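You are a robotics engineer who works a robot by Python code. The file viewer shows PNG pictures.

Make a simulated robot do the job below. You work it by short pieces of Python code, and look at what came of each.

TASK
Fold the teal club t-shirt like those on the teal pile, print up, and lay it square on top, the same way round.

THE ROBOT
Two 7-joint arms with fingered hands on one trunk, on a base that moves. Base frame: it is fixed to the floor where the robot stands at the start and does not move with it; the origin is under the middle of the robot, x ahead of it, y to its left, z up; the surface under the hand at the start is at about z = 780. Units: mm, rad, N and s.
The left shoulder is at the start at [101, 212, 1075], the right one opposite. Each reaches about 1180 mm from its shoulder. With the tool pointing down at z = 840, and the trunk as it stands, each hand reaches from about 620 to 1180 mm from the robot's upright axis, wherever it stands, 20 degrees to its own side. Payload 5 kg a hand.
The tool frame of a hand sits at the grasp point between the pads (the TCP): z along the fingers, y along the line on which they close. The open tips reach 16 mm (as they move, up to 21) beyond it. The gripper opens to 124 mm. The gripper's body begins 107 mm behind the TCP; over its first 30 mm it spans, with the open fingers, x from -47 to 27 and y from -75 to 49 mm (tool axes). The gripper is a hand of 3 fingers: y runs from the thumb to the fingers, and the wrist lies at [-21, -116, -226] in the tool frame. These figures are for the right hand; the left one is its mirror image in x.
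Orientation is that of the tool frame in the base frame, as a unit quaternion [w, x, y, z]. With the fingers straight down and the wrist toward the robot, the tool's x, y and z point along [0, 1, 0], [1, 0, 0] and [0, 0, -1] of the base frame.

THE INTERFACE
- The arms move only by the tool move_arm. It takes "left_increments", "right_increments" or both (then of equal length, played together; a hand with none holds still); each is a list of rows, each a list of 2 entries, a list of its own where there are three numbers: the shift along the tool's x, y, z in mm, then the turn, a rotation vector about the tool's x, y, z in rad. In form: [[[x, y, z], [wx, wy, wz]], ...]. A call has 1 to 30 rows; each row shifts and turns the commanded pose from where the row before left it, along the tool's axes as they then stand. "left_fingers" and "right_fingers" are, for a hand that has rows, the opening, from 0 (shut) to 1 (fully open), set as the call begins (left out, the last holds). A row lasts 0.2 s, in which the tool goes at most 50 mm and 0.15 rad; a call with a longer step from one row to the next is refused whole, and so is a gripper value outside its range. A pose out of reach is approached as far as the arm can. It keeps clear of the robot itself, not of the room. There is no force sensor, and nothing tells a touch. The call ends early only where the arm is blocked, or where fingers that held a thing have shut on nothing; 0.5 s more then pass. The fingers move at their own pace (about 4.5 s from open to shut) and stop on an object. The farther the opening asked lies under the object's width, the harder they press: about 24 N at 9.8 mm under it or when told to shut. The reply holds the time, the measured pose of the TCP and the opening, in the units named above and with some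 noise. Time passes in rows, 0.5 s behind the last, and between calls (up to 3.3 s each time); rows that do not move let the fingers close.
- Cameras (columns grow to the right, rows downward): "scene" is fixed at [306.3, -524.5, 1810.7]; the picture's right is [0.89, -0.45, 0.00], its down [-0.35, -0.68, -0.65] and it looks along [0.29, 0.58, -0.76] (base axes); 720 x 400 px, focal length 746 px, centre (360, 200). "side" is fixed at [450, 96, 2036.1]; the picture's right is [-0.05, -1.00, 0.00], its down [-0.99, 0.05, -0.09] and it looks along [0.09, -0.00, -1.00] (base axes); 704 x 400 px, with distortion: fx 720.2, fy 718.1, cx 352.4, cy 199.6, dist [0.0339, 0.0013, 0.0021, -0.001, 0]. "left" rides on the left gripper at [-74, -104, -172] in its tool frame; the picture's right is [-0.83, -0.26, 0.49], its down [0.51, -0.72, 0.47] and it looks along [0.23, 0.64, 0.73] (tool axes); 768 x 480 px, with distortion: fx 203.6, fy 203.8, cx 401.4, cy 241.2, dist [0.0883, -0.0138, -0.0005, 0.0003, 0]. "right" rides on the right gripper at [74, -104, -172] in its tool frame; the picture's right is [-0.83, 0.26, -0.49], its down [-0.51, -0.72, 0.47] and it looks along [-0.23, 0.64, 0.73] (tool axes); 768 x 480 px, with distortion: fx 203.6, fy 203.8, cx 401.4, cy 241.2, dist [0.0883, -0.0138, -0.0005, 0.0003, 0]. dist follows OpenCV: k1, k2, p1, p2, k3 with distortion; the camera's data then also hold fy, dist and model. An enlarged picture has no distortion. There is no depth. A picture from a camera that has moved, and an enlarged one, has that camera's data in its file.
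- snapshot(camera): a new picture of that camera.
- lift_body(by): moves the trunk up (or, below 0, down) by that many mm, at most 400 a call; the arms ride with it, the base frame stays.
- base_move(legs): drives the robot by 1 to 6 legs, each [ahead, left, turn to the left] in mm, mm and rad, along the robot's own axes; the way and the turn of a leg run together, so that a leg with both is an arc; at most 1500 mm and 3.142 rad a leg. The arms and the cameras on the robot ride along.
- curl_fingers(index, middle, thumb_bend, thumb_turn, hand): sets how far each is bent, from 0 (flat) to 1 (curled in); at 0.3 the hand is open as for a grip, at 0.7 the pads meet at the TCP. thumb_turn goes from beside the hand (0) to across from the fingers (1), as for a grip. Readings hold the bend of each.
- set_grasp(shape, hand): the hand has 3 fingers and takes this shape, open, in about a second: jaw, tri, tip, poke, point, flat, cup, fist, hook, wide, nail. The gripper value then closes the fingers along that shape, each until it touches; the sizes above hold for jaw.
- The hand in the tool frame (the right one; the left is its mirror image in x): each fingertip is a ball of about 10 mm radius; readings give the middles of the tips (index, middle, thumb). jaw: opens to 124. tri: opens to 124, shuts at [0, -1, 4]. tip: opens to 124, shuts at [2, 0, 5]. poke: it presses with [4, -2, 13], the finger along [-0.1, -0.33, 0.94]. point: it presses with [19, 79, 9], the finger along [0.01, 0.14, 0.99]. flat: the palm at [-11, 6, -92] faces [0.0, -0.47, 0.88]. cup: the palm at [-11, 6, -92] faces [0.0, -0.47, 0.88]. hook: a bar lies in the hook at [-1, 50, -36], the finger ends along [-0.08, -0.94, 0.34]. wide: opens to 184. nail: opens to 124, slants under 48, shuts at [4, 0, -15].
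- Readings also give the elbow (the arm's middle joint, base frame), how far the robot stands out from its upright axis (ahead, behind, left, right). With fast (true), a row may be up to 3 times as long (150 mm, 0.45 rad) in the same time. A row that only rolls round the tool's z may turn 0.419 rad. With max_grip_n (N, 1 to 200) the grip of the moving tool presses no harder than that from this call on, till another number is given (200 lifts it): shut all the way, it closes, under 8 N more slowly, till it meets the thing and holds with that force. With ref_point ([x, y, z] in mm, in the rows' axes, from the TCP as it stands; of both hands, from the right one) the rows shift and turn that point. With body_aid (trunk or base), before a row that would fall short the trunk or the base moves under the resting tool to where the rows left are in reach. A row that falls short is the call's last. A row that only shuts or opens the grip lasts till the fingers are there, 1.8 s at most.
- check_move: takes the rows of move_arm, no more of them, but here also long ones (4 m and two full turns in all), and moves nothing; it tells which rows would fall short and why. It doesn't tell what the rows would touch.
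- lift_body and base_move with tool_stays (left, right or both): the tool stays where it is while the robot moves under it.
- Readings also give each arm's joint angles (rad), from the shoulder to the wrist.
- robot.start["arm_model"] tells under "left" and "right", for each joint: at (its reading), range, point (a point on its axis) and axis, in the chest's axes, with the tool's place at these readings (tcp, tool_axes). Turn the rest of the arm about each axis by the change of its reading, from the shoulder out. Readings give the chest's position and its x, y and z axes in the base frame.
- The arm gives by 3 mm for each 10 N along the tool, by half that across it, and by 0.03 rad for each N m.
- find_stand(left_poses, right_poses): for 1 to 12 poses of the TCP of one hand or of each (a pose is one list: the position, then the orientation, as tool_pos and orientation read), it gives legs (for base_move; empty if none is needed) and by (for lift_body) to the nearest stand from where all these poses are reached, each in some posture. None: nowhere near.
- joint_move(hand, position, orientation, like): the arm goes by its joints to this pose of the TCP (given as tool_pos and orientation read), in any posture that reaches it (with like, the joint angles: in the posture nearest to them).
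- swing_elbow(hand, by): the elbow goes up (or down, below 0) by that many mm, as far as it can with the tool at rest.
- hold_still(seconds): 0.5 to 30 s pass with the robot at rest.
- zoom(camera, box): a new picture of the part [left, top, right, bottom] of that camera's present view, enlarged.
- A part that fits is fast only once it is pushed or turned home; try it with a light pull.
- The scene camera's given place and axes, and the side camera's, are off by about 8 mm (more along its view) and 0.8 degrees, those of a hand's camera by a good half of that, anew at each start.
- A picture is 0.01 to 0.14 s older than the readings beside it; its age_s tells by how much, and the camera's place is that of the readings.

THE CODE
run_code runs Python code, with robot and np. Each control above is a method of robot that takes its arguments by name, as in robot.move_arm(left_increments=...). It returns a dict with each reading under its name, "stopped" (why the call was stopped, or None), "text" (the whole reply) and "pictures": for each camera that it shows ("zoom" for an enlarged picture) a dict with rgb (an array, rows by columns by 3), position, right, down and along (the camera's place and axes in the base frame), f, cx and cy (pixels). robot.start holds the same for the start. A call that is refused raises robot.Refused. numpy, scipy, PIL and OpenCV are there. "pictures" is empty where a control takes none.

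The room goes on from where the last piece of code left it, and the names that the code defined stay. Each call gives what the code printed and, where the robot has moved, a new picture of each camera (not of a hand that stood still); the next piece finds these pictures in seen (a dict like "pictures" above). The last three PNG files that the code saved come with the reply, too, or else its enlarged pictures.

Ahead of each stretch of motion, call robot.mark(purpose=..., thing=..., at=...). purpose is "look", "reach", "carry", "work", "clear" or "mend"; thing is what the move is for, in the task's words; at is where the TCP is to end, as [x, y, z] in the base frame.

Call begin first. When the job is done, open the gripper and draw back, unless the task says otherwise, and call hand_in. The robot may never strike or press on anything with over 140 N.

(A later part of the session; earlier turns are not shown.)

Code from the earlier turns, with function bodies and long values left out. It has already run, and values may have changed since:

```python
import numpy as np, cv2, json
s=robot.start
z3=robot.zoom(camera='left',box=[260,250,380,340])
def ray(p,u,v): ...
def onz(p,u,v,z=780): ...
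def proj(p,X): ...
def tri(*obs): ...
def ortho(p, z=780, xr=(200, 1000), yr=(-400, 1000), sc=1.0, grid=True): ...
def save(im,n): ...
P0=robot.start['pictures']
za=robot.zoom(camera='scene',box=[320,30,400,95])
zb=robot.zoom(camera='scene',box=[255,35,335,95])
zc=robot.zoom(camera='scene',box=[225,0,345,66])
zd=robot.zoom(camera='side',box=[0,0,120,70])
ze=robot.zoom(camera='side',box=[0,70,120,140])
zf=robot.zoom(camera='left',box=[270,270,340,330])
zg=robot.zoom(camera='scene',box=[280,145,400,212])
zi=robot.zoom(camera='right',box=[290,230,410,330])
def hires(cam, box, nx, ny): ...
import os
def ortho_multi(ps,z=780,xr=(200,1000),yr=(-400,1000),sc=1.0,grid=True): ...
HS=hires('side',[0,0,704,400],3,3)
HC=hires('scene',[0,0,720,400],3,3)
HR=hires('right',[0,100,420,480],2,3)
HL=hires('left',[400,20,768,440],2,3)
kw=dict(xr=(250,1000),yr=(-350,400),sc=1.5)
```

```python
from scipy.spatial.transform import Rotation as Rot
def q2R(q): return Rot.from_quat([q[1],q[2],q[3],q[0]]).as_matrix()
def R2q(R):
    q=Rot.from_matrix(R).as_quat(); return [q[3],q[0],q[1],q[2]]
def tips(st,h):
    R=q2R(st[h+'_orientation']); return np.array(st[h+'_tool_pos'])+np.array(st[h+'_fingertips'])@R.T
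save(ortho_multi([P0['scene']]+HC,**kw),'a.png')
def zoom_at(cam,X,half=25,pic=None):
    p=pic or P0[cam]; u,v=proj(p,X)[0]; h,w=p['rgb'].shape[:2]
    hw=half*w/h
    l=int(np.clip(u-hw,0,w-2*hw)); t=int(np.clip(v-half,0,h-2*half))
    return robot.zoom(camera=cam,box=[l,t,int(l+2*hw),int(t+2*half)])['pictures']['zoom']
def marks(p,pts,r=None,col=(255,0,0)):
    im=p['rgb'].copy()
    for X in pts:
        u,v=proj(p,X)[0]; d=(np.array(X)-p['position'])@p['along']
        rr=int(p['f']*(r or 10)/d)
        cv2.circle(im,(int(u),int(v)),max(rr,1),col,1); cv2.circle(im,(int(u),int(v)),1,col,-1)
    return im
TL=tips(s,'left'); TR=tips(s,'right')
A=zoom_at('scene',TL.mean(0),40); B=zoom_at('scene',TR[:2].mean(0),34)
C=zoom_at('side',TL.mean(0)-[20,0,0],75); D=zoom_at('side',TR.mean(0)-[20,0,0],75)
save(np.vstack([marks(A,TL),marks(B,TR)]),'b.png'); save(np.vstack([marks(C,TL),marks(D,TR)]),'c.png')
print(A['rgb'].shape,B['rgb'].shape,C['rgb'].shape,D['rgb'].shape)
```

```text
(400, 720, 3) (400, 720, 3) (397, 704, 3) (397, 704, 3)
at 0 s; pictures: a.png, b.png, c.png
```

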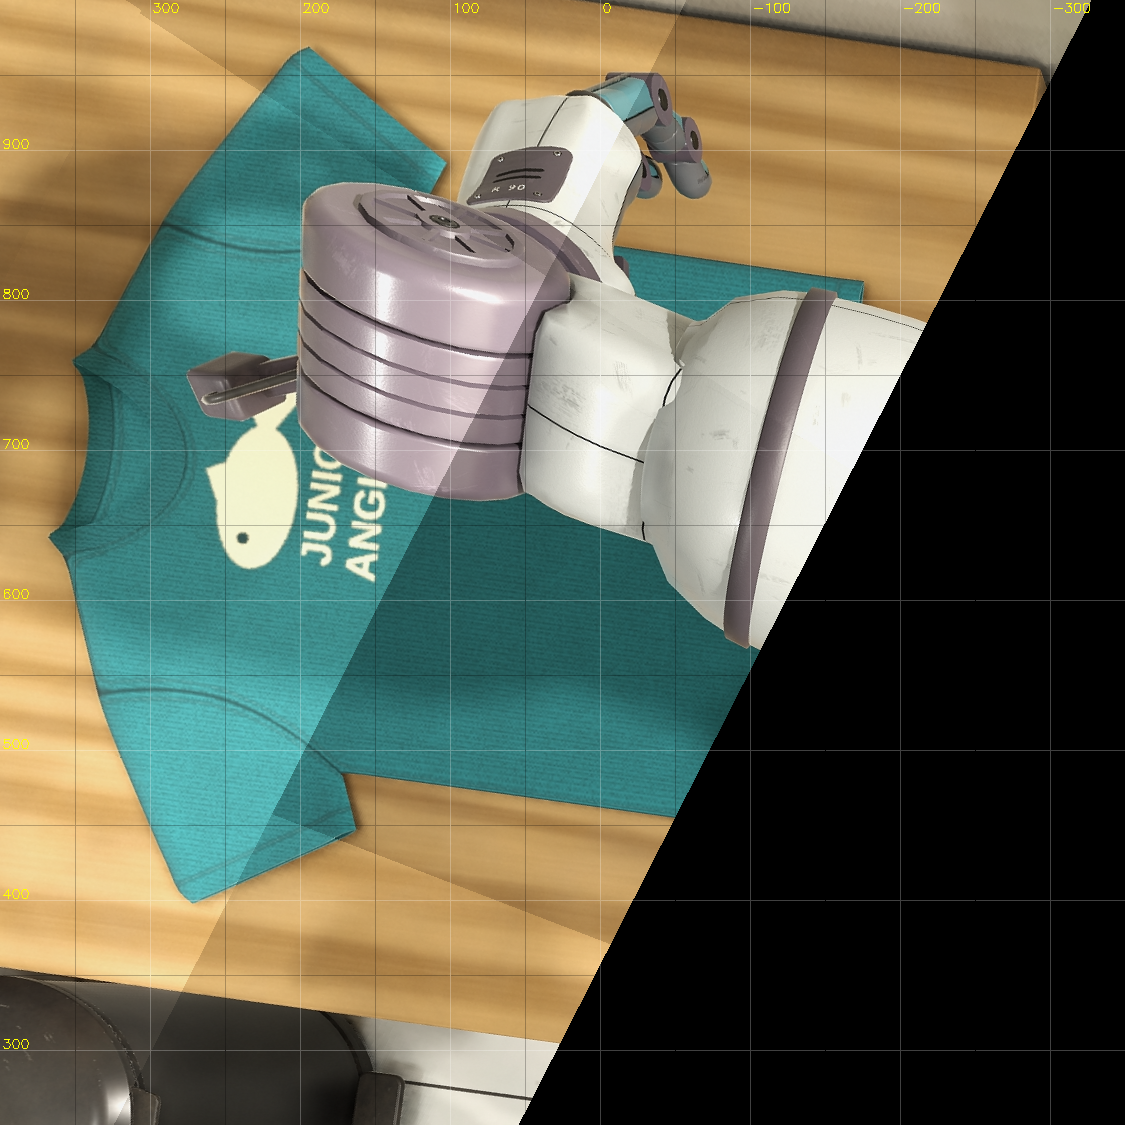

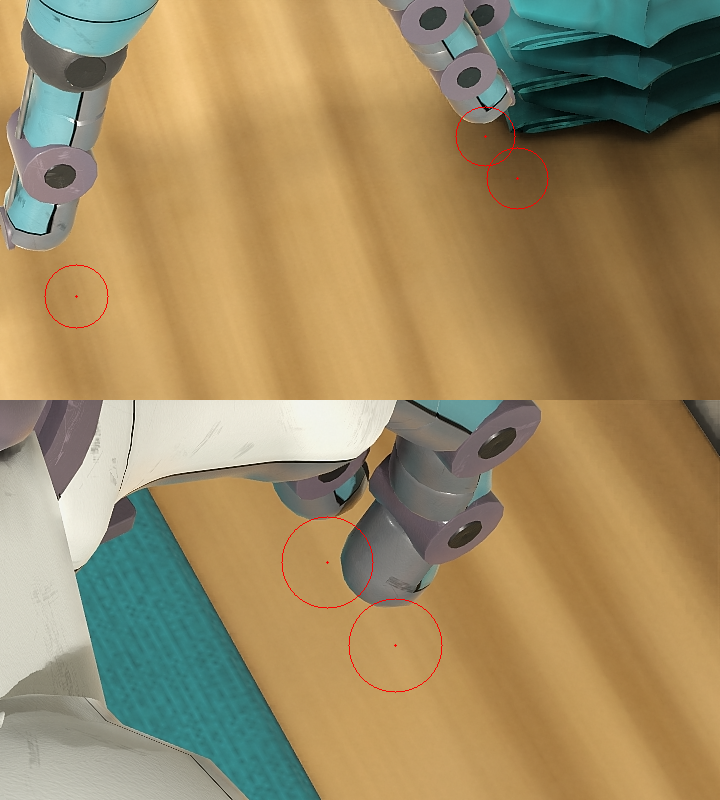

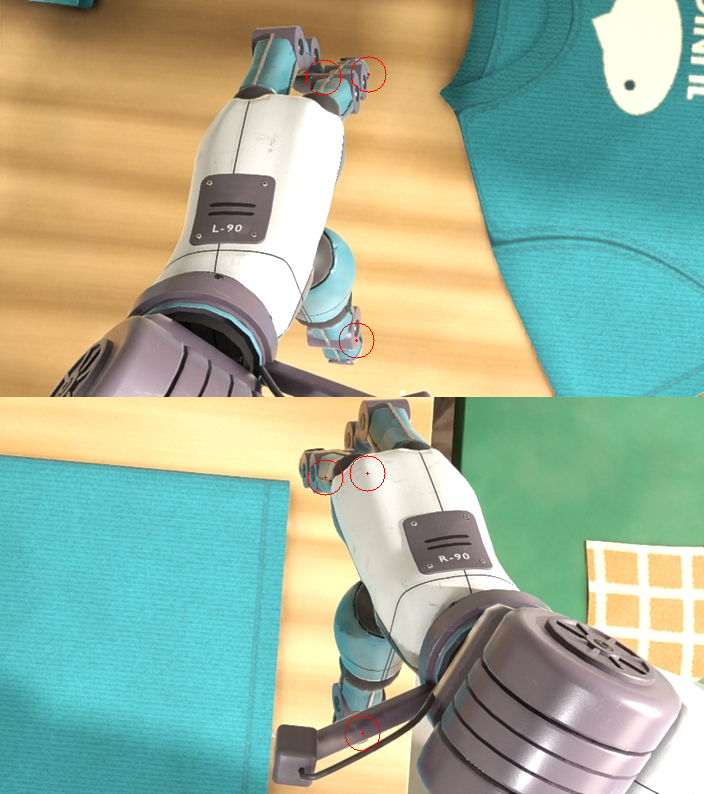

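```python
from scipy.optimize import least_squares
def o2w(c,r): return np.array([1000-(r+.5)/1.5,400-(c+.5)/1.5,780.])
obs={'side':dict(N1=(92,546),N2=(116,374),nso=(231,905),nsi=(392,830),na=(376,777),fsi=(484,178),fa=(455,230),hf=(889,293),hn=(814,836),eye=(282,546),t1=(274,388),t2=(349,398),tnr=(920,1089)),
'right':dict(N2=(118,376),fso=(357,67),fsi=(491,181),fa=(463,235),hf=(900,302),eye=(283,552),t1=(277,391),t2=(353,402)),
'left':dict(N1=(108,539),N2=(132,372),nso=(243,892),nsi=(402,821),na=(386,765),fso=(362,72),fsi=(491,175),fa=(462,232),hf=(894,291),eye=(294,539),t1=(286,383),t2=(360,394),tfr=(1050,88)),
'scene':dict(N1=(48,537),N2=(72,360),nso=(193,903),nsi=(356,830),na=(343,773),fso=(309,46),fsi=(447,162),hf=(864,281),eye=(243,538),tfr=(1041,68))}
names=sorted({n for o in obs.values() for n in o}); cams=['side','scene','left','right']
rays={c:{n:(lambda d:d/np.linalg.norm(d))(o2w(*uv)-P0[c]['position']) for n,uv in o.items()} for c,o in obs.items()}
known=[('scene',ray(A,40,219)[1],TL[2]),('scene',ray(A,480,94)[1],TL[0]),('scene',ray(B,387,160)[1],TR[1]),('scene',ray(B,320,73)[1],TR[0]),('side',ray(C,343,345)[1],TL[2])]
def res(x):
    r=[]; cp=x[:24].reshape(4,6); z0=x[24]; L=x[25:].reshape(-1,3)
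    for i,c in enumerate(cams):
        k=1 if i<2 else 0.65
        r+=list(cp[i,:3]/(6*k))+list(cp[i,3:]/(0.009*k))
        Rm=Rot.from_rotvec(cp[i,3:]).as_matrix(); o=P0[c]['position']+cp[i,:3]
        for n,d in rays[c].items():
            v=L[names.index(n)]-o; r+=list(np.cross(v,Rm@d)/0.8)
        for cc,d,X in known:
            if cc==c: r+=list(np.cross(X-o,Rm@d)/3)
    for j,n in enumerate(names): r.append((L[j,2]-z0-(0 if n in('tnr','tfr') else 3))/1.5)
    r.append((z0-780)/6)
    return np.array(r)
L0=np.array([np.mean([o2w(*o[n]) for o in obs.values() if n in o],0) for n in names])
sol=least_squares(res,np.r_[np.zeros(24),780,L0.ravel()],x_scale='jac')
cp=sol.x[:24].reshape(4,6); print(np.round(cp[:,:3],1),np.round(np.degrees(cp[:,3:]),2),sol.x[24],sol.cost)
LM=dict(zip(names,sol.x[25:].reshape(-1,3)))
for n in names: print(n,np.round(LM[n],1))
CAL={c:cp[i].copy() for i,c in enumerate(cams)}
def cal(p,c):
    q=dict(p); Rm=Rot.from_rotvec(CAL[c][3:]).as_matrix()
    if c in('side','scene'):
        q['position']=p['position']+CAL[c][:3]
        for a in('right','down','along'): q[a]=Rm@p[a]
    else:
        F0=np.stack([P0[c][a] for a in('right','down','along')],1); F=np.stack([p[a] for a in('right','down','along')],1)
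        T=F@F0.T
        q['position']=p['position']+T@CAL[c][:3]
        for a in('right','down','along'): q[a]=T@Rm@T.T@p[a]
    return q
pa=cal(za['pictures']['zoom'],'scene'); pb=cal(zb['pictures']['zoom'],'scene'); pc=cal(zc['pictures']['zoom'],'scene')
pd=cal(zd['pictures']['zoom'],'side'); pe=cal(ze['pictures']['zoom'],'side'); pf=cal(zf['pictures']['zoom'],'left')
print('top far collar tip',tri((pa,387,161),(pd,504,220)))
print('top near collar tip',tri((pb,490,222),(pe,470,171)))
print('mid far collar tip',tri((pa,374,208),(pd,520,255)))
print('bot far collar tip',tri((pa,384,271),(pd,570,273)))
print('bot near collar tip',tri((pb,491,337),(pe,529,210)))
print('top far shoulder',tri((pa,479,72),(pd,432,75)))
print('top near shoulder',tri((pb,320,183),(pe,352,305)))
print('top far hem',tri((pa,469,102),(pd,457,100)))
print('top near hem',tri((pb,305,220),(pe,381,335)))
print('bot near hem',tri((pb,306,336),(pe,438,369)))
print('top near fold corner',tri((pc,226,15),(pf,230,333)))
```

```text
[[  0.6  -1.1  -3.9]
 [  3.3   2.6 -10.4]
 [ -8.9   1.1   6. ]
 [  3.8   0.3  -3.4]] [[-0.24  0.06 -0.35]
 [-0.86  0.4  -0.42]
 [ 0.06 -0.21 -0.27]
 [-0.29 -0.08  0.13]] 779.0830194308477 21.689226453026727
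N1 [635.4 329.2 782. ]
N2 [749.5 312.6 781.5]
eye [634.4 203.7 782.5]
fa [843.8  87.9 780.8]
fsi [878.1  69.  782.8]
fso [951.8 156.3 782.6]
hf [ 799.8 -200.2  783.1]
hn [ 440.2 -148.2  782.1]
na [481.7 142.1 781.4]
nsi [444.8 132.2 782.8]
nso [397.1 239.  782. ]
t1 [739.7 208.3 782.4]
t2 [732.6 158.6 782.3]
tfr [ 942.4 -314.8  777.9]
tnr [ 271.3 -218.5  779.1]
top far collar tip (array([861.10711251, 520.35401361, 825.06066473]), [array([ 1.2, -0.1]), array([-0.2,  1.1])])
top near collar tip (array([755.69037875, 532.99707019, 825.0260362 ]), [array([-0.2,  0.3]), array([ 0.2, -0.4])])
mid far collar tip (array([857.07890972, 522.62983477, 804.96650903]), [array([-0.2,  0.2]), array([ 0.1, -0.3])])
bot far collar tip (array([856.99797606, 514.40770316, 784.27917871]), [array([ 0.9, -0. ]), array([-0.1,  0.8])])
bot near collar tip (array([752.78010967, 530.17415969, 783.2226012 ]), [array([0.5, 0.1]), array([0. , 0.3])])
top far shoulder (array([904.78789371, 538.53502369, 832.58214401]), [array([ 0.8, -0. ]), array([-0.1,  0.7])])
top near shoulder (array([715.80894301, 567.0224356 , 829.86770425]), [array([-0.8,  0.4]), array([ 0.3, -1. ])])
top far hem (array([898.82291931, 533.61160505, 825.9271368 ]), [array([ 1.6, -0.3]), array([-0.2,  1.6])])
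top near hem (array([707.73289341, 561.09357373, 823.24883943]), [array([-0.9,  0.4]), array([ 0.3, -1.2])])
bot near hem (array([704.94665074, 560.82850011, 778.98546259]), [array([1., 0.]), array([-0.1,  0.7])])
top near fold corner (array([742.4642412 , 762.55439724, 837.16480453]), [array([1.2, 2.5]), array([-2.4,  0.3])])
at 0 s; pictures: none, as the robot has not moved
```

```python
kw2=dict(xr=(650,1000),yr=(470,870),sc=2,z=834)
a=ortho_multi([cal(p,'side') for p in HS],**kw2); b=ortho_multi([cal(p,'scene') for p in HC],**kw2)
save(np.hstack([a,b]),'a.png')
c=ortho_multi([cal(P0['left'],'left'),cal(z3['pictures']['zoom'],'left')],**kw2)
save(c,'b.png')
kw3=dict(xr=(200,1100),yr=(-400,1000),sc=1,z=779)
save(ortho_multi([cal(P0['left'],'left')]+[cal(p,'scene') for p in HC],**kw3),'c.png')
```

```text
at 0 s; pictures: a.png, b.png, c.png
```

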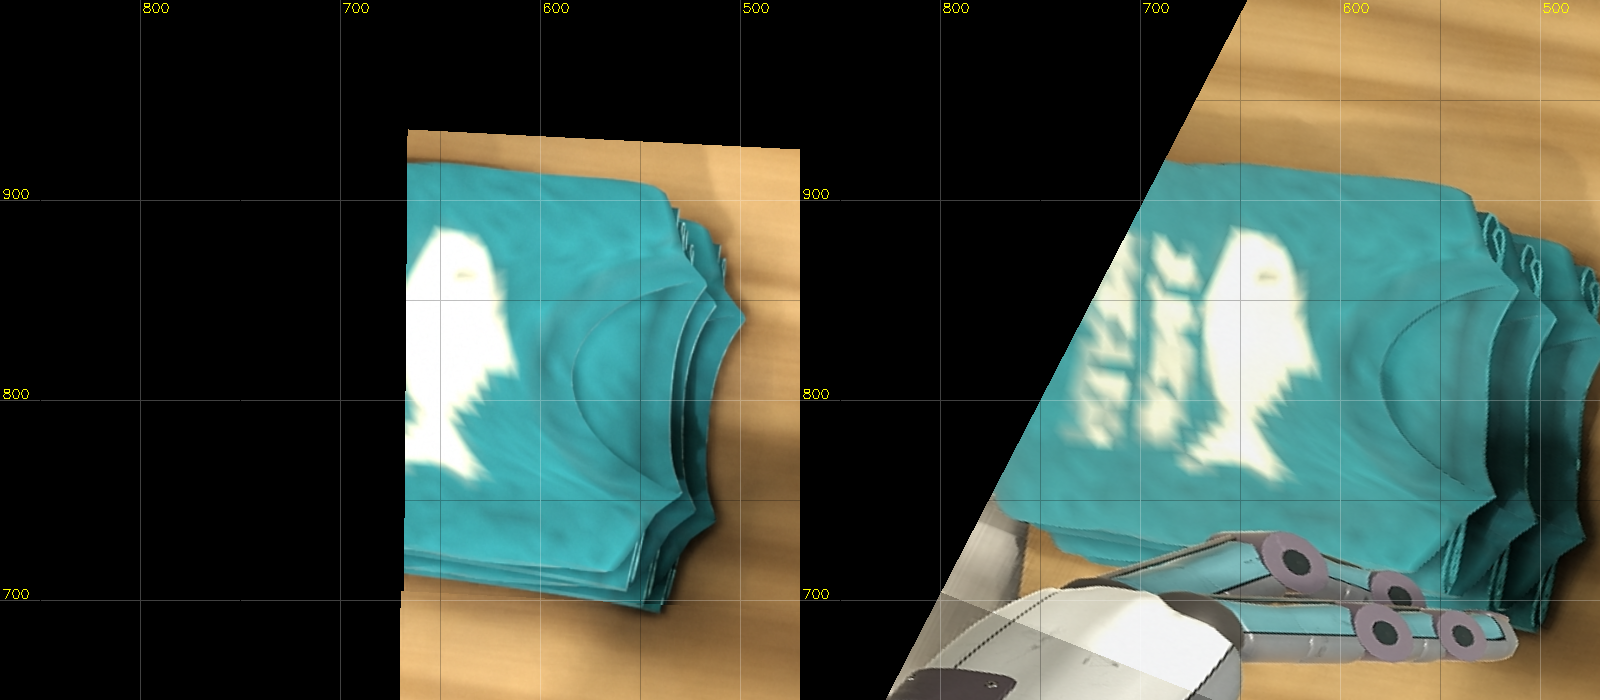

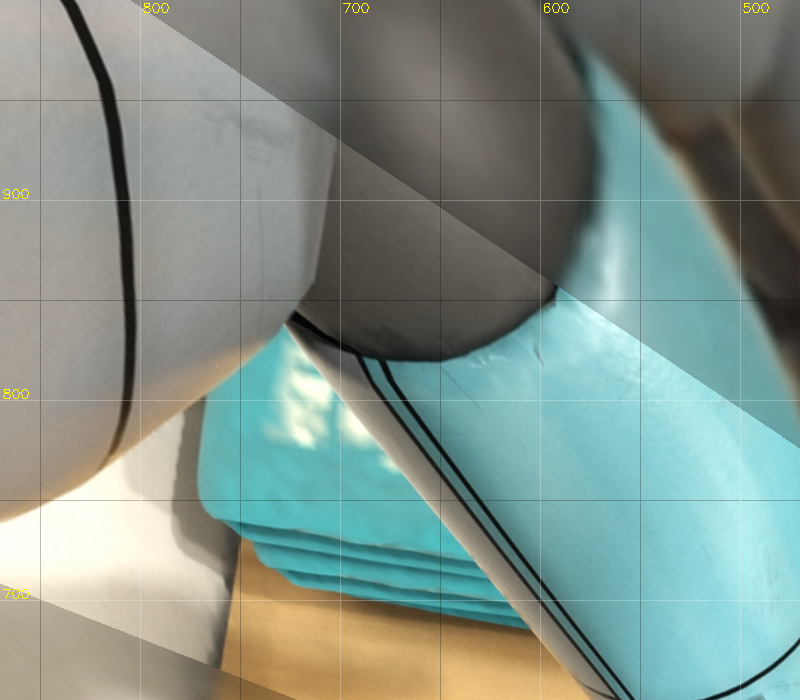

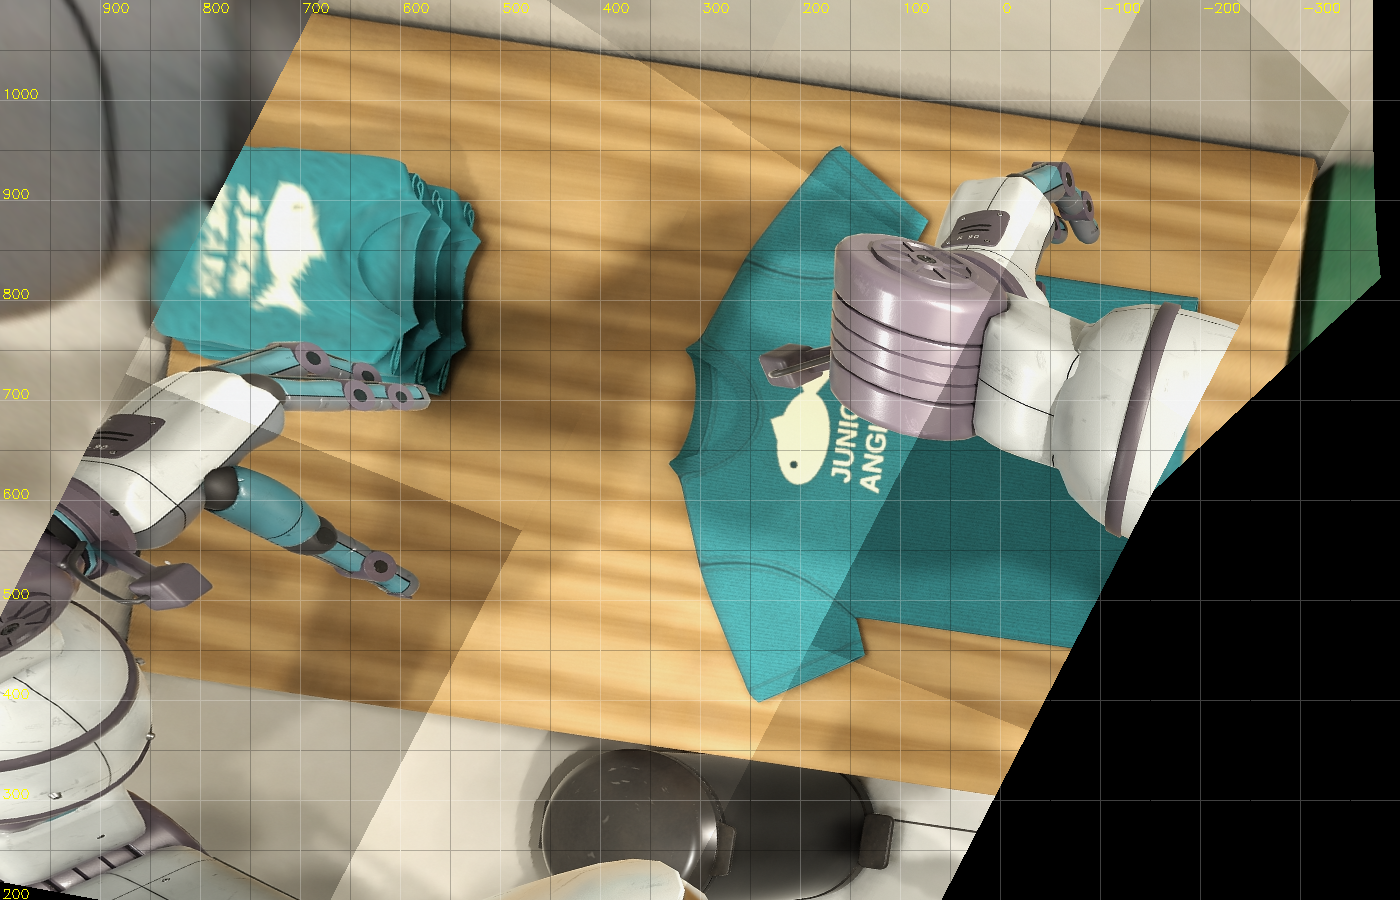

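```python
TH=np.radians(-8.2)
RT=Rot.from_euler('z',TH).as_matrix()
ZT=779.0
def W(a,b,z): return RT@np.array([a,b,z],float)
def Tb(X): return RT.T@np.array(X,float)
R0=np.array([[0,1,0],[1,0,0],[0,0,-1.]]).T
def ori(yaw=0,lean=0,roll=0):
    # yaw of tool y in table frame; lean>0: hand leans back toward its wrist side (fingers point along +y); roll about heading
    return RT@Rot.from_euler('z',yaw,degrees=True).as_matrix()@Rot.from_euler('x',roll,degrees=True).as_matrix()@Rot.from_euler('y',-lean,degrees=True).as_matrix()@R0
for n in names: print(n,np.round(Tb(LM[n]),1))
AM=s['arm_model']
def fk(h,q):
    m=AM[h]; R=np.eye(3); t=np.zeros(3); pts=[]; axs=[]
    for i in range(7):
        p=np.array(m['point'][i]); ax=np.array(m['axis'][i]); ax=ax/np.linalg.norm(ax)
        pts.append(R@p+t); axs.append(R@ax)
        Ri=Rot.from_rotvec(ax*(q[i]-m['at'][i])).as_matrix()
        t=t+R@(p-Ri@p); R=R@Ri
    return R@np.array(m['tcp'])+t, R@np.array(m['tool_axes']).T, np.array(pts), np.array(axs)
Cp=np.array(s['chest position']); CR=np.array(s['chest axes']).T
for h in('left','right'):
    p,R,pts,axs=fk(h,s[h+'_joint angles']); print(np.round(Cp+CR@p,1),np.round(Cp+pts@CR.T))
def pose7(p,R): return [float(v) for v in p]+[float(v) for v in R2q(R)]
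Lp=[pose7(W(739,372,797),ori(-0)),pose7(W(860,372,1180),ori(0,15)),pose7(W(480,372,800),ori(0,30))]
Rp=[pose7(W(739,-62,797),ori(0)),pose7(W(860,-62,1180),ori(0,15)),pose7(W(480,-62,800),ori(0,30))]
print(robot.find_stand(left_poses=Lp,right_poses=Rp))
Lp=[pose7(W(645,860,860),ori(45,20)),pose7(W(645,640,1080),ori(45,0))]
Rp=[pose7(W(800,860,860),ori(90,20)),pose7(W(800,640,1080),ori(90,0))]
print(robot.find_stand(left_poses=Lp,right_poses=Rp))
```

```text
N1 [582.  416.5 782. ]
N2 [697.2 416.3 781.5]
eye [598.9 292.1 782.5]
fa [822.6 207.3 780.8]
fsi [859.3 193.5 782.8]
fso [919.8 290.5 782.6]
hf [820.2 -84.  783.1]
hn [456.8 -83.9 782.1]
na [456.5 209.3 781.4]
nsi [421.4 194.3 782.8]
nso [359.  293.2 782. ]
t1 [702.4 311.7 782.4]
t2 [702.5 261.5 782.3]
tfr [ 977.7 -177.2  777.9]
tnr [ 299.6 -177.5  779.1]
[ 542.9  342.3 1015.4] [[ 101.  128. 1075.]
 [ 101.  212. 1075.]
 [ 136.  346. 1035.]
 [ 244.  656.  964.]
 [ 322.  577. 1059.]
 [ 428.  364. 1242.]
 [ 461.  364. 1197.]]
[ 669.9 -166.9 1017. ] [[ 101. -128. 1075.]
 [ 101. -212. 1075.]
 [ 187. -327. 1071.]
 [ 413. -576. 1077.]
 [ 481. -461. 1135.]
 [ 555. -190. 1243.]
 [ 588. -190. 1199.]]
{'stopped': None, 'text': 'legs: []\nby: 200.0', 'legs': [], 'by': 200.0, 'pictures': {}}
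{'stopped': None, 'text': 'legs: [[225.0, 225.0, 0.0], [0.0, 0.0, 0.262]]\nby: 0.0', 'legs': [[225.0, 225.0, 0.0], [0.0, 0.0, 0.262]], 'by': 0.0, 'pictures': {}}
at 0 s; pictures: scene, side
```

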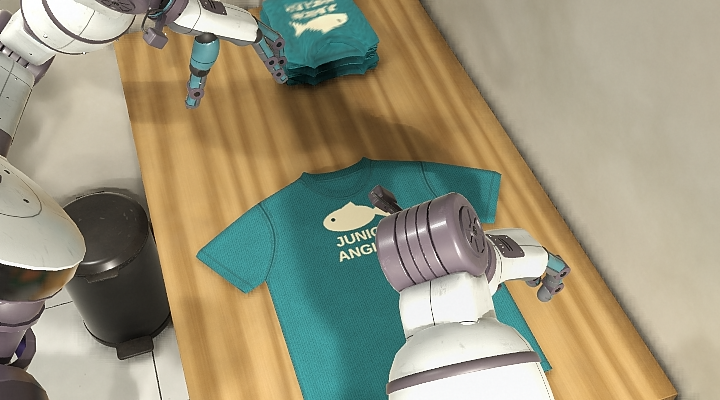

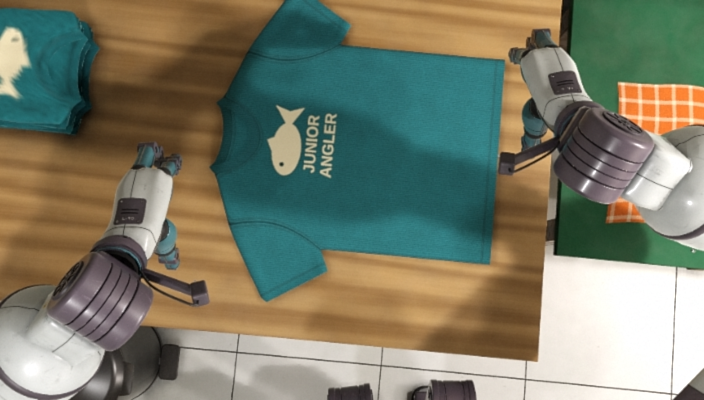

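```python
w1=robot.zoom(camera='left',box=[0,20,400,480])
w2=robot.zoom(camera='scene',box=[0,0,280,400])
w3=robot.zoom(camera='side',box=[300,230,704,400])
```

```text
at 0 s; pictures: 051_zoom.png, 052_zoom.png, 053_zoom.png
```

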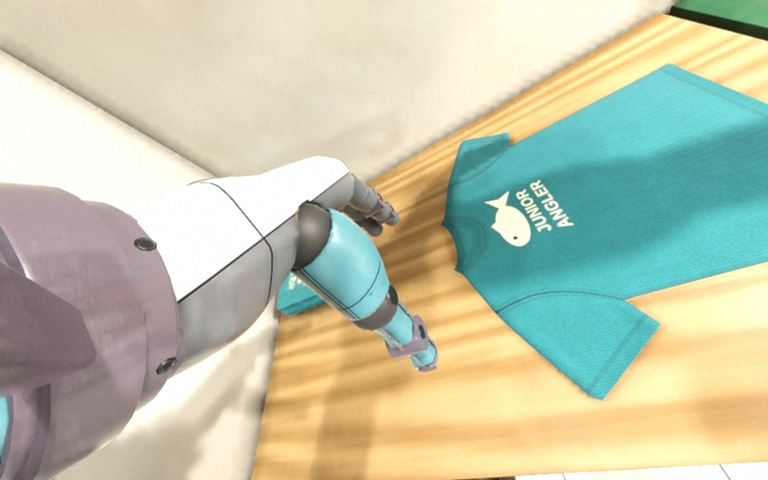

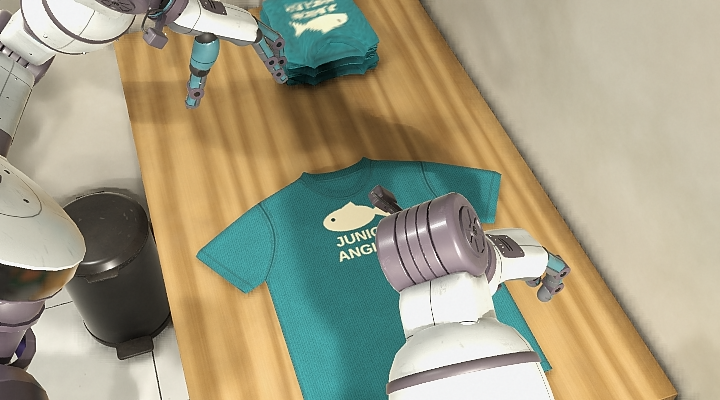

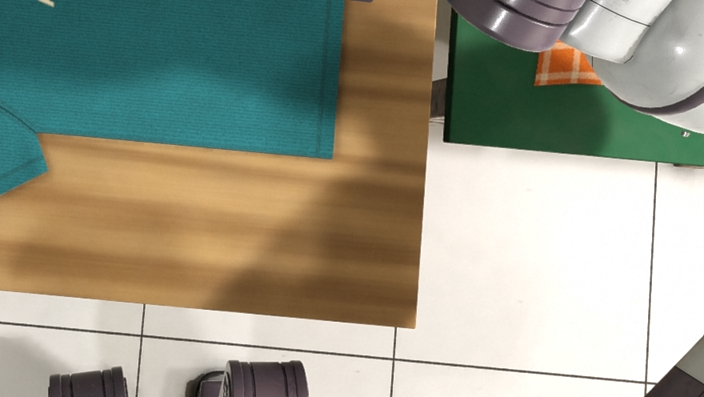

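```python
pl=cal(P0['left'],'left')
for uv in[(2,61),(100,124),(200,178)]:
    o,r=ray(pl,*uv); o=Tb(o); r=Tb(r)
    print([np.round(o+r*(A_-o[0])/r[0]) for A_ in(980,1000,1050)])
for uv in[(283,325),(270,390),(252,470)]: print(np.round(Tb(onz(pl,*uv,z=779))))
im=cv2.resize(P0['left']['rgb'][0:480,0:400],None,fx=2,fy=2,interpolation=cv2.INTER_CUBIC)
im=np.clip((im.astype(float)-120)*2,0,255).astype(np.uint8)
save(im,'a.png')
w2=robot.zoom(camera='scene',box=[0,0,300,166]); save(w2['pictures']['zoom']['rgb'],'b.png')
w3=robot.zoom(camera='side',box=[0,250,264,400]); save(w3['pictures']['zoom']['rgb'],'c.png')
```

```text
[array([ 980.,  930., 1385.]), array([1000.,  950., 1391.]), array([1050., 1001., 1408.])]
[array([ 980.,  944., 1269.]), array([1000.,  965., 1271.]), array([1050., 1017., 1278.])]
[array([ 980.,  940., 1104.]), array([1000.,  960., 1101.]), array([1050., 1012., 1093.])]
[626. 943. 779.]
[469. 936. 779.]
[339. 936. 779.]
at 0 s; pictures: a.png, b.png, c.png
```

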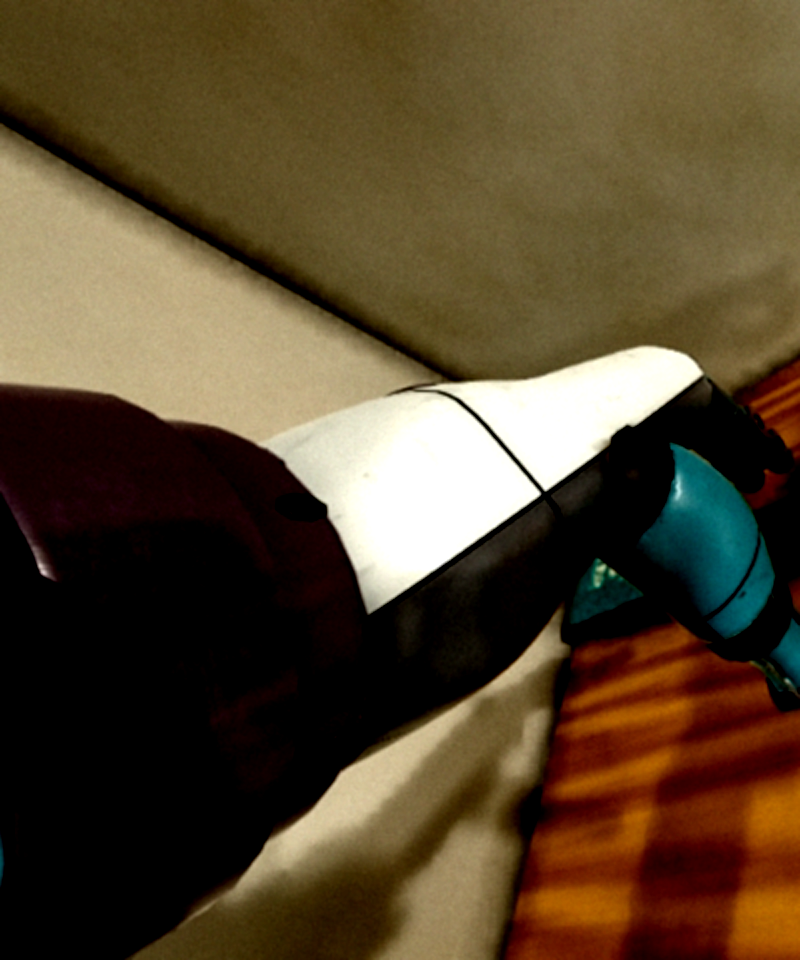

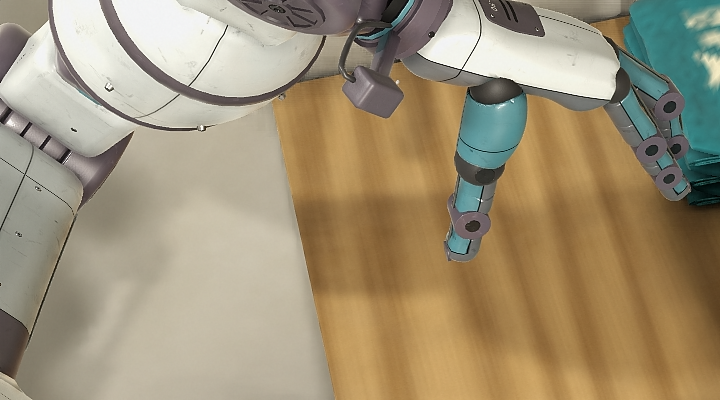

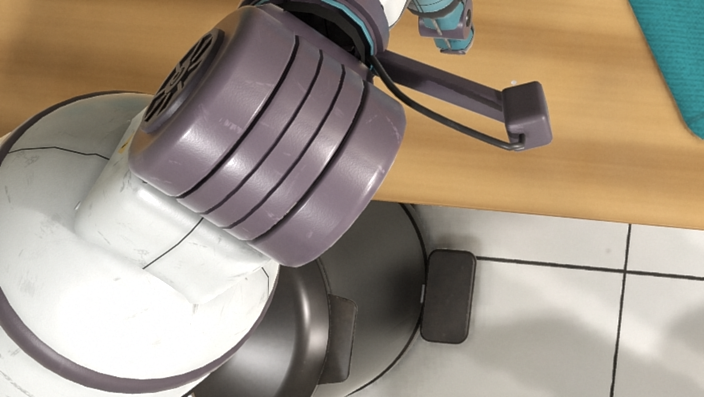

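```python
from scipy.spatial.transform import Slerp
from scipy.interpolate import PchipInterpolator
ST=dict(s)
CMD={h:(np.array(s[h+'_tool_pos'],float),q2R(s[h+'_orientation'])) for h in('left','right')}
def rows_from(start,poses):
    p,R=start; rows=[]
    for p2,R2 in poses:
        rows.append([[float(v) for v in R.T@(p2-p)],[float(v) for v in Rot.from_matrix(R.T@R2).as_rotvec()]]); p,R=p2,R2
    return rows
def spline(start,wps,ns):
    # smooth path through waypoints; ns rows for each leg
    P=np.array([start[0]]+[w[0] for w in wps]); Rs=Rot.from_matrix(np.array([start[1]]+[w[1] for w in wps]))
    t=np.r_[0,np.cumsum(ns)]; tt=np.arange(1,t[-1]+1)
    pos=RT@PchipInterpolator(t,P@RT)(tt).T if len(t)>2 else (P[0]+np.outer(tt/t[-1],P[1]-P[0])).T
    return list(zip(pos.T,Slerp(t,Rs)(tt).as_matrix()))
def line(start,wps,ns):
    P=np.array([start[0]]+[w[0] for w in wps]); Rs=Rot.from_matrix(np.array([start[1]]+[w[1] for w in wps]))
    t=np.r_[0,np.cumsum(ns)]; tt=np.arange(1,t[-1]+1)
    pos=np.stack([np.interp(tt,t,P[:,i]) for i in range(3)],1)
    return list(zip(pos,Slerp(t,Rs)(tt).as_matrix()))
def P(a,b,z,yaw=0,lean=0,roll=0): return (W(a,b,z),ori(yaw,lean,roll))
def chk(L=None,R=None):
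    k={}
    if L: k['left_increments']=rows_from(CMD['left'],L)
    if R: k['right_increments']=rows_from(CMD['right'],R)
    r=robot.check_move(**k); print(r['text']); return r
def show(r):
    for h in('left','right'):
        p=np.array(r[h+'_tool_pos']); e=Rot.from_matrix(CMD[h][1].T@q2R(r[h+'_orientation'])).as_rotvec()
        print(h,'tcp',np.round(Tb(p),1),'err',np.round(Tb(p-CMD[h][0]),1),np.round(e,3),'w',r[h+'_width'],'elb',np.round(Tb(r[h+'_elbow'])),'\n   tips',r[h+'_fingertips'],'bend',r[h+'_bend'],'q',r[h+'_joint angles'])
    print('t',r['time'],'stopped',r['stopped'],'base',r['robot x, y, heading'],'chest',r['chest position'],r['chest axes'][0],'out',r['stands out'])
def go(L=None,R=None,lf=None,rf=None,quiet=False,**k):
    global ST
    if L: k['left_increments']=rows_from(CMD['left'],L)
    if R: k['right_increments']=rows_from(CMD['right'],R)
    if lf is not None: k['left_fingers']=lf
    if rf is not None: k['right_fingers']=rf
    r=robot.move_arm(**k)
    if L: CMD['left']=L[-1]
    if R: CMD['right']=R[-1]
    ST=r
    if not quiet or r['stopped']: show(r)
    if r['stopped']: print(r['text'])
    return r
def sync(r,hands=('left','right')):
    global ST
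    ST=r
    for h in hands: CMD[h]=(np.array(r[h+'_tool_pos'],float),q2R(r[h+'_orientation']))
def H1(b): return [P(739,b,850),P(739,b,797),P(800,b,1000,0,15),P(870,b,1175,0,25),P(670,b,990,0,30),P(480,b,805,0,35),P(440,b,850,0,35)]
chk(H1(368),H1(-60))
```

```text
left hand would fall short: row 6, 7 (row 6: joint 4 at its end (1 is at the shoulder); short by 167.0 mm and 0.052 rad; the last pose is in reach with the trunk moved by 200.0 mm; with body_aid the robot looks for a place from which the rows are in reach)
right hand would fall short: row 5, 6, 7 (row 5: joint 4 at its end (1 is at the shoulder); short by 7.0 mm and 0.0 rad; the last pose is in reach with the trunk moved by 250.0 mm; with body_aid the robot looks for a place from which the rows are in reach)
left fingertips at the last pose, as now bent (base frame): [[546.0, 284.0, 888.0], [551.0, 309.0, 887.0], [431.0, 310.0, 807.0]]
right fingertips at the last pose, as now bent (base frame): [[488.0, -122.0, 887.0], [486.0, -147.0, 887.0], [370.0, -114.0, 807.0]]
at 0 s; pictures: scene, side
```

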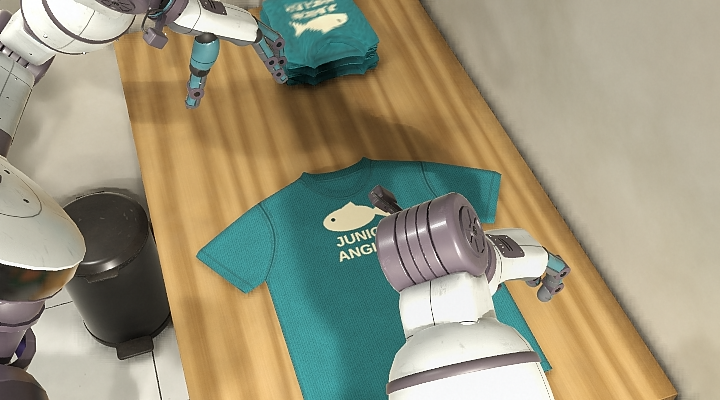

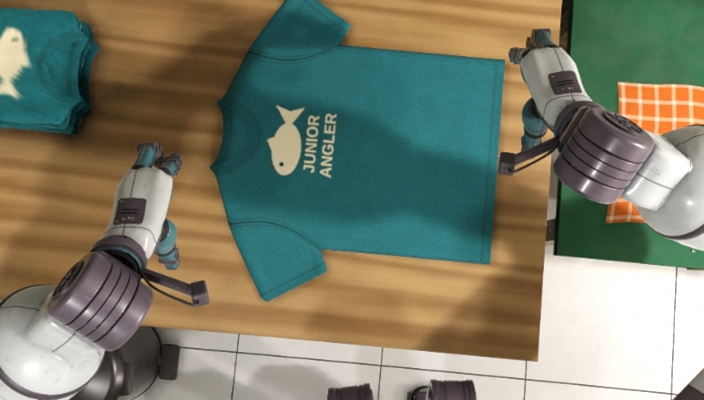

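```python
robot.mark(purpose='reach',thing='teal club t-shirt',at=[float(v) for v in W(739,368,797)])
r=robot.lift_body(by=220,tool_stays='both'); sync(r); show(r)
chk(H1(368),H1(-60))
```

```text
left tcp [ 487.9  416.  1013.8] err [0. 0. 0.] [0. 0. 0.] w 123.6 elb [  26.  649. 1085.] 
   tips [[-9.4, 71.4, 4.2], [15.7, 70.9, 5.6], [0.2, -72.9, 2.8]] bend [0.3, 0.3, 0.3, 0.97] q [0.503, 1.108, -0.056, 2.391, 0.85, -1.489, 0.742]
right tcp [ 686.2  -70.2 1015.3] err [0. 0. 0.] [0. 0. 0.] w 123.6 elb [ 431. -528. 1223.] 
   tips [[8.2, 71.1, 4.4], [-15.4, 72.0, 5.0], [-0.6, -72.7, 1.2]] bend [0.3, 0.3, 0.3, 0.97] q [1.696, 0.962, -1.393, 2.152, -2.306, 1.374, -1.923]
t 3.8 stopped None base [0.7, 3.8, 0.001] chest [38.1, -0.1, 1301.2] [0.9278, 0.0, -0.373] out [770.0, 260.0, 740.0, 660.0]
right hand would fall short: row 5, 6, 7 (row 5: joint 3, 5 at its end (1 is at the shoulder); short by 35.0 mm and 0.017 rad; another posture of the arm reaches the last pose; with body_aid the robot looks for a place from which the rows are in reach)
left fingertips at the last pose, as now bent (base frame): [[547.0, 284.0, 889.0], [551.0, 309.0, 888.0], [432.0, 310.0, 808.0]]
right fingertips at the last pose, as now bent (base frame): [[489.0, -123.0, 888.0], [487.0, -148.0, 888.0], [371.0, -116.0, 808.0]]
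at 4 s; pictures: scene, side
```

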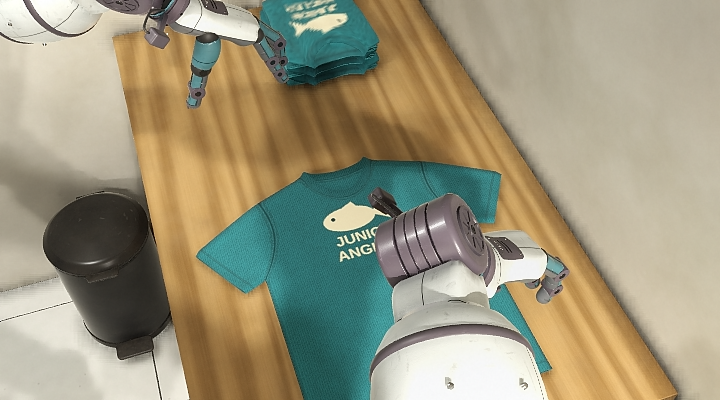

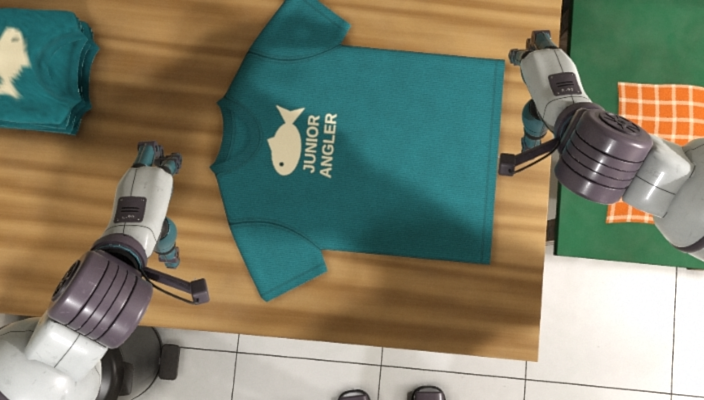

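```python
def chest(r=None):
    r=r or ST; return np.array(r['chest position'],float),np.array(r['chest axes']).T
CH0=chest(); BASE0=np.array(ST['robot x, y, heading'])
def chest_at(a,b,head):
    # chest pose for base at table coords (a,b), heading in deg (table frame)
    Rz=Rot.from_euler('z',np.radians(head)+TH).as_matrix()
    return W(a,b,0)+Rz@CH0[0],Rz@CH0[1]
def ik(h,pose,q0,ch,elz=None,it=60):
    Cp,CR=ch; pt=CR.T@(pose[0]-Cp); Rt=CR.T@pose[1]; q=np.array(q0,float)
    rg=np.array(AM[h]['range'])
    for _ in range(it):
        p,R,pts,axs=fk(h,q)
        e=np.r_[(pt-p)/300,Rot.from_matrix(Rt@R.T).as_rotvec()]
        J=np.vstack([np.cross(axs,p-pts).T/300,axs.T])
        if elz is not None:
            Je=np.zeros(7); Je[:3]=(np.cross(axs[:3],pts[3]-pts[:3])@CR.T)[:,2]/300
            J=np.vstack([J,0.2*Je]); e=np.r_[e,0.2*(elz-(Cp+CR@pts[3])[2])/300]
        dq=J.T@np.linalg.solve(J@J.T+1e-4*np.eye(len(e)),e)
        m=np.abs(dq).max()
        q=np.clip(q+dq*min(1,0.25/max(m,1e-9)),rg[:,0],rg[:,1])
        if m<1e-4: break
    p,R,pts,axs=fk(h,q)
    return q,np.linalg.norm(pt-p),Rot.from_matrix(Rt@R.T).magnitude(),(Cp+pts@CR.T)@RT
np.set_printoptions(suppress=True,linewidth=200,precision=2)
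for nm,q0 in(('cur',ST['right_joint angles']),('flip',[1.696,0.962,-1.393,2.152,0.835,-1.374,1.22])):
  for elz in(1220,1100,1000):
    q=q0; print(nm,elz)
    for ps in H1(-60):
        q,ep,er,pts=ik('right',ps,q,CH0,elz); print('  ',q,round(ep),round(er,2),np.round(pts[3]))
```

```text
cur 1220
   [ 1.77  0.81 -1.82  1.91 -2.51  1.16 -1.6 ] 0 0.0 [ 475. -473. 1220.]
   [ 1.79  0.76 -1.96  1.85 -2.57  1.07 -1.49] 0 0.0 [ 488. -454. 1220.]
   [ 1.73  0.86 -1.53  1.98 -2.65  1.29 -1.72] 0 0.0 [ 462. -490. 1220.]
   [ 1.71  0.79 -1.17  1.89 -2.66  1.38 -1.98] 0 0.0 [ 480. -466. 1220.]
   [ 1.74  0.92 -1.78  2.36 -2.86  1.55 -1.39] 61 0.24 [ 442. -515. 1220.]
   [ 1.87  0.2  -2.57  2.37 -2.86  2.01 -0.34] 54 0.23 [ 561. -209. 1224.]
   [ 1.87  0.16 -2.57  2.51 -2.86  2.01 -0.32] 80 0.32 [ 561. -193. 1223.]
cur 1100
   [ 1.35  0.81 -1.28  1.91 -2.62  1.33 -1.87] 0 0.0 [ 427. -478. 1100.]
   [ 1.37  0.8  -1.41  1.85 -2.67  1.23 -1.8 ] 0 0.0 [ 431. -473. 1100.]
   [ 1.34  0.78 -1.03  1.98 -2.77  1.42 -2.  ] 0 0.0 [ 434. -469. 1100.]
   [ 1.39  0.62 -0.72  1.89 -2.83  1.5  -2.28] 0 0.0 [ 475. -406. 1100.]
   [ 1.27  0.91 -1.25  2.38 -2.86  1.56 -1.7 ] 83 0.33 [ 389. -520. 1100.]
   [ 1.47  0.74 -2.23  2.51 -2.86  2.01 -1.14] 198 0.83 [ 446. -453. 1101.]
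   [ 1.5   0.66 -2.3   2.51 -2.86  2.01 -1.01] 181 0.78 [ 466. -422. 1101.]
cur 1000
   [ 1.04  0.68 -0.86  1.91 -2.75  1.45 -2.13] 0 0.0 [ 379. -443. 1000.]
   [ 1.04  0.7  -0.96  1.85 -2.79  1.35 -2.07] 0 0.0 [ 375. -448. 1000.]
   [ 1.08  0.6  -0.67  1.98 -2.86  1.51 -2.27] 11 0.04 [ 402. -412. 1000.]
   [ 1.19  0.31 -0.34  1.9  -2.86  1.59 -2.66] 51 0.2 [ 456. -286. 1000.]
   [ 0.92  0.79 -0.85  2.39 -2.86  1.55 -1.99] 102 0.4 [ 333. -490. 1000.]
   [ 0.81  0.9  -1.49  2.51 -2.86  1.84 -1.62] 246 1.06 [ 274. -532. 1001.]
   [ 0.87  0.88 -1.57  2.51 -2.86  2.01 -1.63] 238 1.1 [ 289. -523. 1001.]
flip 1220
   [ 1.77  0.81 -1.82  1.91  0.63 -1.16  1.54] 0 0.0 [ 475. -473. 1220.]
   [ 1.79  0.76 -1.96  1.85  0.57 -1.07  1.65] 0 0.0 [ 488. -454. 1220.]
   [ 1.73  0.86 -1.53  1.98  0.49 -1.29  1.42] 0 0.0 [ 462. -490. 1220.]
   [ 1.71  0.79 -1.17  1.89  0.48 -1.38  1.16] 0 0.0 [ 480. -466. 1220.]
   [ 1.74  0.92 -1.79  2.35  0.03 -1.54  1.76] 0 0.0 [ 442. -514. 1220.]
   [ 1.87  0.23 -2.57  2.37 -0.01 -2.01  2.76] 102 0.23 [ 560. -223. 1224.]
   [ 1.87  0.19 -2.57  2.51  0.03 -2.01  2.76] 108 0.33 [ 561. -203. 1223.]
flip 1100
   [ 1.35  0.81 -1.28  1.91  0.52 -1.33  1.27] 0 0.0 [ 427. -478. 1100.]
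   [ 1.37  0.8  -1.41  1.85  0.48 -1.23  1.35] 0 0.0 [ 431. -473. 1100.]
   [ 1.34  0.78 -1.03  1.98  0.38 -1.42  1.15] 0 0.0 [ 434. -469. 1100.]
   [ 1.39  0.62 -0.72  1.89  0.31 -1.5   0.86] 0 0.0 [ 475. -406. 1100.]
   [ 1.27  0.91 -1.27  2.35 -0.06 -1.54  1.45] 0 0.0 [ 390. -518. 1100.]
   [ 1.49  0.69 -2.29  2.34 -0.51 -1.96  2.11] 0 0.0 [ 459. -433. 1100.]
   [ 1.5   0.66 -2.32  2.48 -0.53 -2.01  2.06] 25 0.1 [ 466. -422. 1100.]
flip 1000
   [ 1.04  0.68 -0.86  1.91  0.39 -1.45  1.02] 0 0.0 [ 379. -443. 1000.]
   [ 1.04  0.7  -0.96  1.85  0.36 -1.35  1.08] 0 0.0 [ 375. -448. 1000.]
   [ 1.08  0.6  -0.67  1.98  0.24 -1.51  0.87] 0 0.0 [ 402. -412. 1000.]
   [ 1.19  0.31 -0.35  1.89  0.07 -1.58  0.49] 0 0.0 [ 456. -285. 1000.]
   [ 0.93  0.79 -0.87  2.35 -0.13 -1.51  1.17] 0 0.0 [ 335. -488. 1000.]
   [ 0.9   0.87 -1.63  2.34 -0.77 -1.67  1.71] 0 0.0 [ 299. -516. 1000.]
   [ 0.91  0.86 -1.68  2.48 -0.81 -1.79  1.64] 0 0.0 [ 300. -515. 1000.]
at 4 s; pictures: none, as the robot has not moved
```

```python
def H1v(b,l1,l2,yaw=0): return [P(739,b,850),P(739,b,797),P(800,b,1000,yaw/2,l1/2),P(880,b,1175,yaw,l1),P(680,b,990,yaw,(l1+l2)/2),P(490,b,805,yaw,l2),P(460,b,850,yaw,l2)]
for base in((0,0,8.2),(-120,30,8.2),(-120,100,0)):
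  for l1,l2,yaw in((10,10,0),(15,20,0),(15,20,20)):
    out=[]
    q=ST['right_joint angles']
    for ps in H1v(-60,l1,l2,yaw):
        q,ep,er,pts=ik('right',ps,q,chest_at(*base),1230); out.append((round(q[4],2),round(q[5],2),round(ep)))
    print(base,l1,l2,yaw,[tuple(map(float,o)) for o in out])
for l1,l2,yaw in((10,10,0),(15,20,0),(15,20,20),(0,0,0)):
    print(l1,l2,yaw); chk(H1v(368,l1,l2,-yaw),H1v(-60,l1,l2,yaw))
```

```text
(0, 0, 8.2) 10 10 0 [(-2.5, 1.14, 0.0), (-2.56, 1.05, 0.0), (-2.42, 1.31, 0.0), (-2.4, 1.48, 0.0), (-2.6, 1.44, 0.0), (-2.86, 1.59, 39.0), (-2.86, 1.7, 31.0)]
(0, 0, 8.2) 15 20 0 [(-2.5, 1.14, 0.0), (-2.56, 1.05, 0.0), (-2.47, 1.3, 0.0), (-2.47, 1.43, 0.0), (-2.78, 1.46, 0.0), (-2.86, 1.8, 72.0), (-2.86, 1.9, 66.0)]
(0, 0, 8.2) 15 20 20 [(-2.5, 1.14, 0.0), (-2.56, 1.05, 0.0), (-2.42, 1.15, 0.0), (-2.24, 1.16, 0.0), (-2.74, 1.05, 0.0), (-2.86, 1.46, 147.0), (-2.86, 1.54, 138.0)]
(-120, 30, 8.2) 10 10 0 [(-2.36, 0.96, 0.0), (-2.4, 0.86, 0.0), (-2.34, 1.14, 0.0), (-2.41, 1.32, 0.0), (-2.53, 1.24, 0.0), (-2.86, 1.31, 24.0), (-2.86, 1.4, 18.0)]
(-120, 30, 8.2) 15 20 0 [(-2.36, 0.96, 0.0), (-2.4, 0.86, 0.0), (-2.39, 1.12, 0.0), (-2.46, 1.26, 0.0), (-2.72, 1.23, 0.0), (-2.86, 1.47, 77.0), (-2.86, 1.54, 75.0)]
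(-120, 30, 8.2) 15 20 20 [(-2.36, 0.96, 0.0), (-2.4, 0.86, 0.0), (-2.3, 0.99, 0.0), (-2.16, 1.05, 0.0), (-2.59, 0.86, 0.0), (-2.86, 1.08, 103.0), (-2.86, 1.11, 94.0)]
(-120, 100, 0) 10 10 0 [(-2.3, 0.88, 0.0), (-2.33, 0.77, 0.0), (-2.28, 1.07, 0.0), (-2.38, 1.26, 0.0), (-2.5, 1.14, 0.0), (-2.86, 1.17, 27.0), (-2.86, 1.25, 19.0)]
(-120, 100, 0) 15 20 0 [(-2.3, 0.88, 0.0), (-2.33, 0.77, 0.0), (-2.34, 1.04, 0.0), (-2.42, 1.18, 0.0), (-2.69, 1.11, 0.0), (-2.86, 1.31, 86.0), (-2.86, 1.37, 82.0)]
(-120, 100, 0) 15 20 20 [(-2.3, 0.88, 0.0), (-2.33, 0.77, 0.0), (-2.22, 0.92, 0.0), (-2.09, 1.02, 0.0), (-2.5, 0.75, 0.0), (-2.86, 0.89, 90.0), (-2.86, 0.91, 79.0)]
10 10 0
right hand would fall short: row 6, 7 (row 6: joint 3, 5 at its end (1 is at the shoulder); short by 45.0 mm and 0.017 rad; the last pose is in reach with the trunk moved by 50.0 mm; with body_aid the robot looks for a place from which the rows are in reach)
left fingertips at the last pose, as now bent (base frame): [[577.0, 280.0, 860.0], [581.0, 304.0, 859.0], [439.0, 309.0, 836.0]]
right fingertips at the last pose, as now bent (base frame): [[519.0, -127.0, 859.0], [516.0, -152.0, 859.0], [378.0, -117.0, 836.0]]
15 20 0
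right hand would fall short: row 6, 7 (row 6: joint 3, 5 at its end (1 is at the shoulder); short by 155.0 mm and 0.035 rad; the last pose is in reach with the trunk moved by 50.0 mm; with body_aid the robot looks for a place from which the rows are in reach)
left fingertips at the last pose, as now bent (base frame): [[575.0, 280.0, 872.0], [579.0, 305.0, 871.0], [442.0, 308.0, 825.0]]
right fingertips at the last pose, as now bent (base frame): [[516.0, -127.0, 872.0], [514.0, -152.0, 871.0], [381.0, -117.0, 824.0]]
15 20 20
right hand would fall short: row 6, 7 (row 6: joint 5 at its end (1 is at the shoulder); short by 206.0 mm and 0.035 rad; the last pose is in reach with the trunk moved by 50.0 mm; with body_aid the robot looks for a place from which the rows are in reach)
left fingertips at the last pose, as now bent (base frame): [[564.0, 258.0, 872.0], [576.0, 280.0, 871.0], [450.0, 330.0, 824.0]]
right fingertips at the last pose, as now bent (base frame): [[512.0, -103.0, 871.0], [519.0, -127.0, 871.0], [382.0, -140.0, 824.0]]
0 0 0
every row is in reach
left fingertips at the last pose, as now bent (base frame): [[578.0, 279.0, 847.0], [581.0, 304.0, 846.0], [437.0, 309.0, 849.0]]
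right fingertips at the last pose, as now bent (base frame): [[519.0, -127.0, 847.0], [517.0, -152.0, 846.0], [376.0, -116.0, 849.0]]
at 4 s; pictures: scene, side
```

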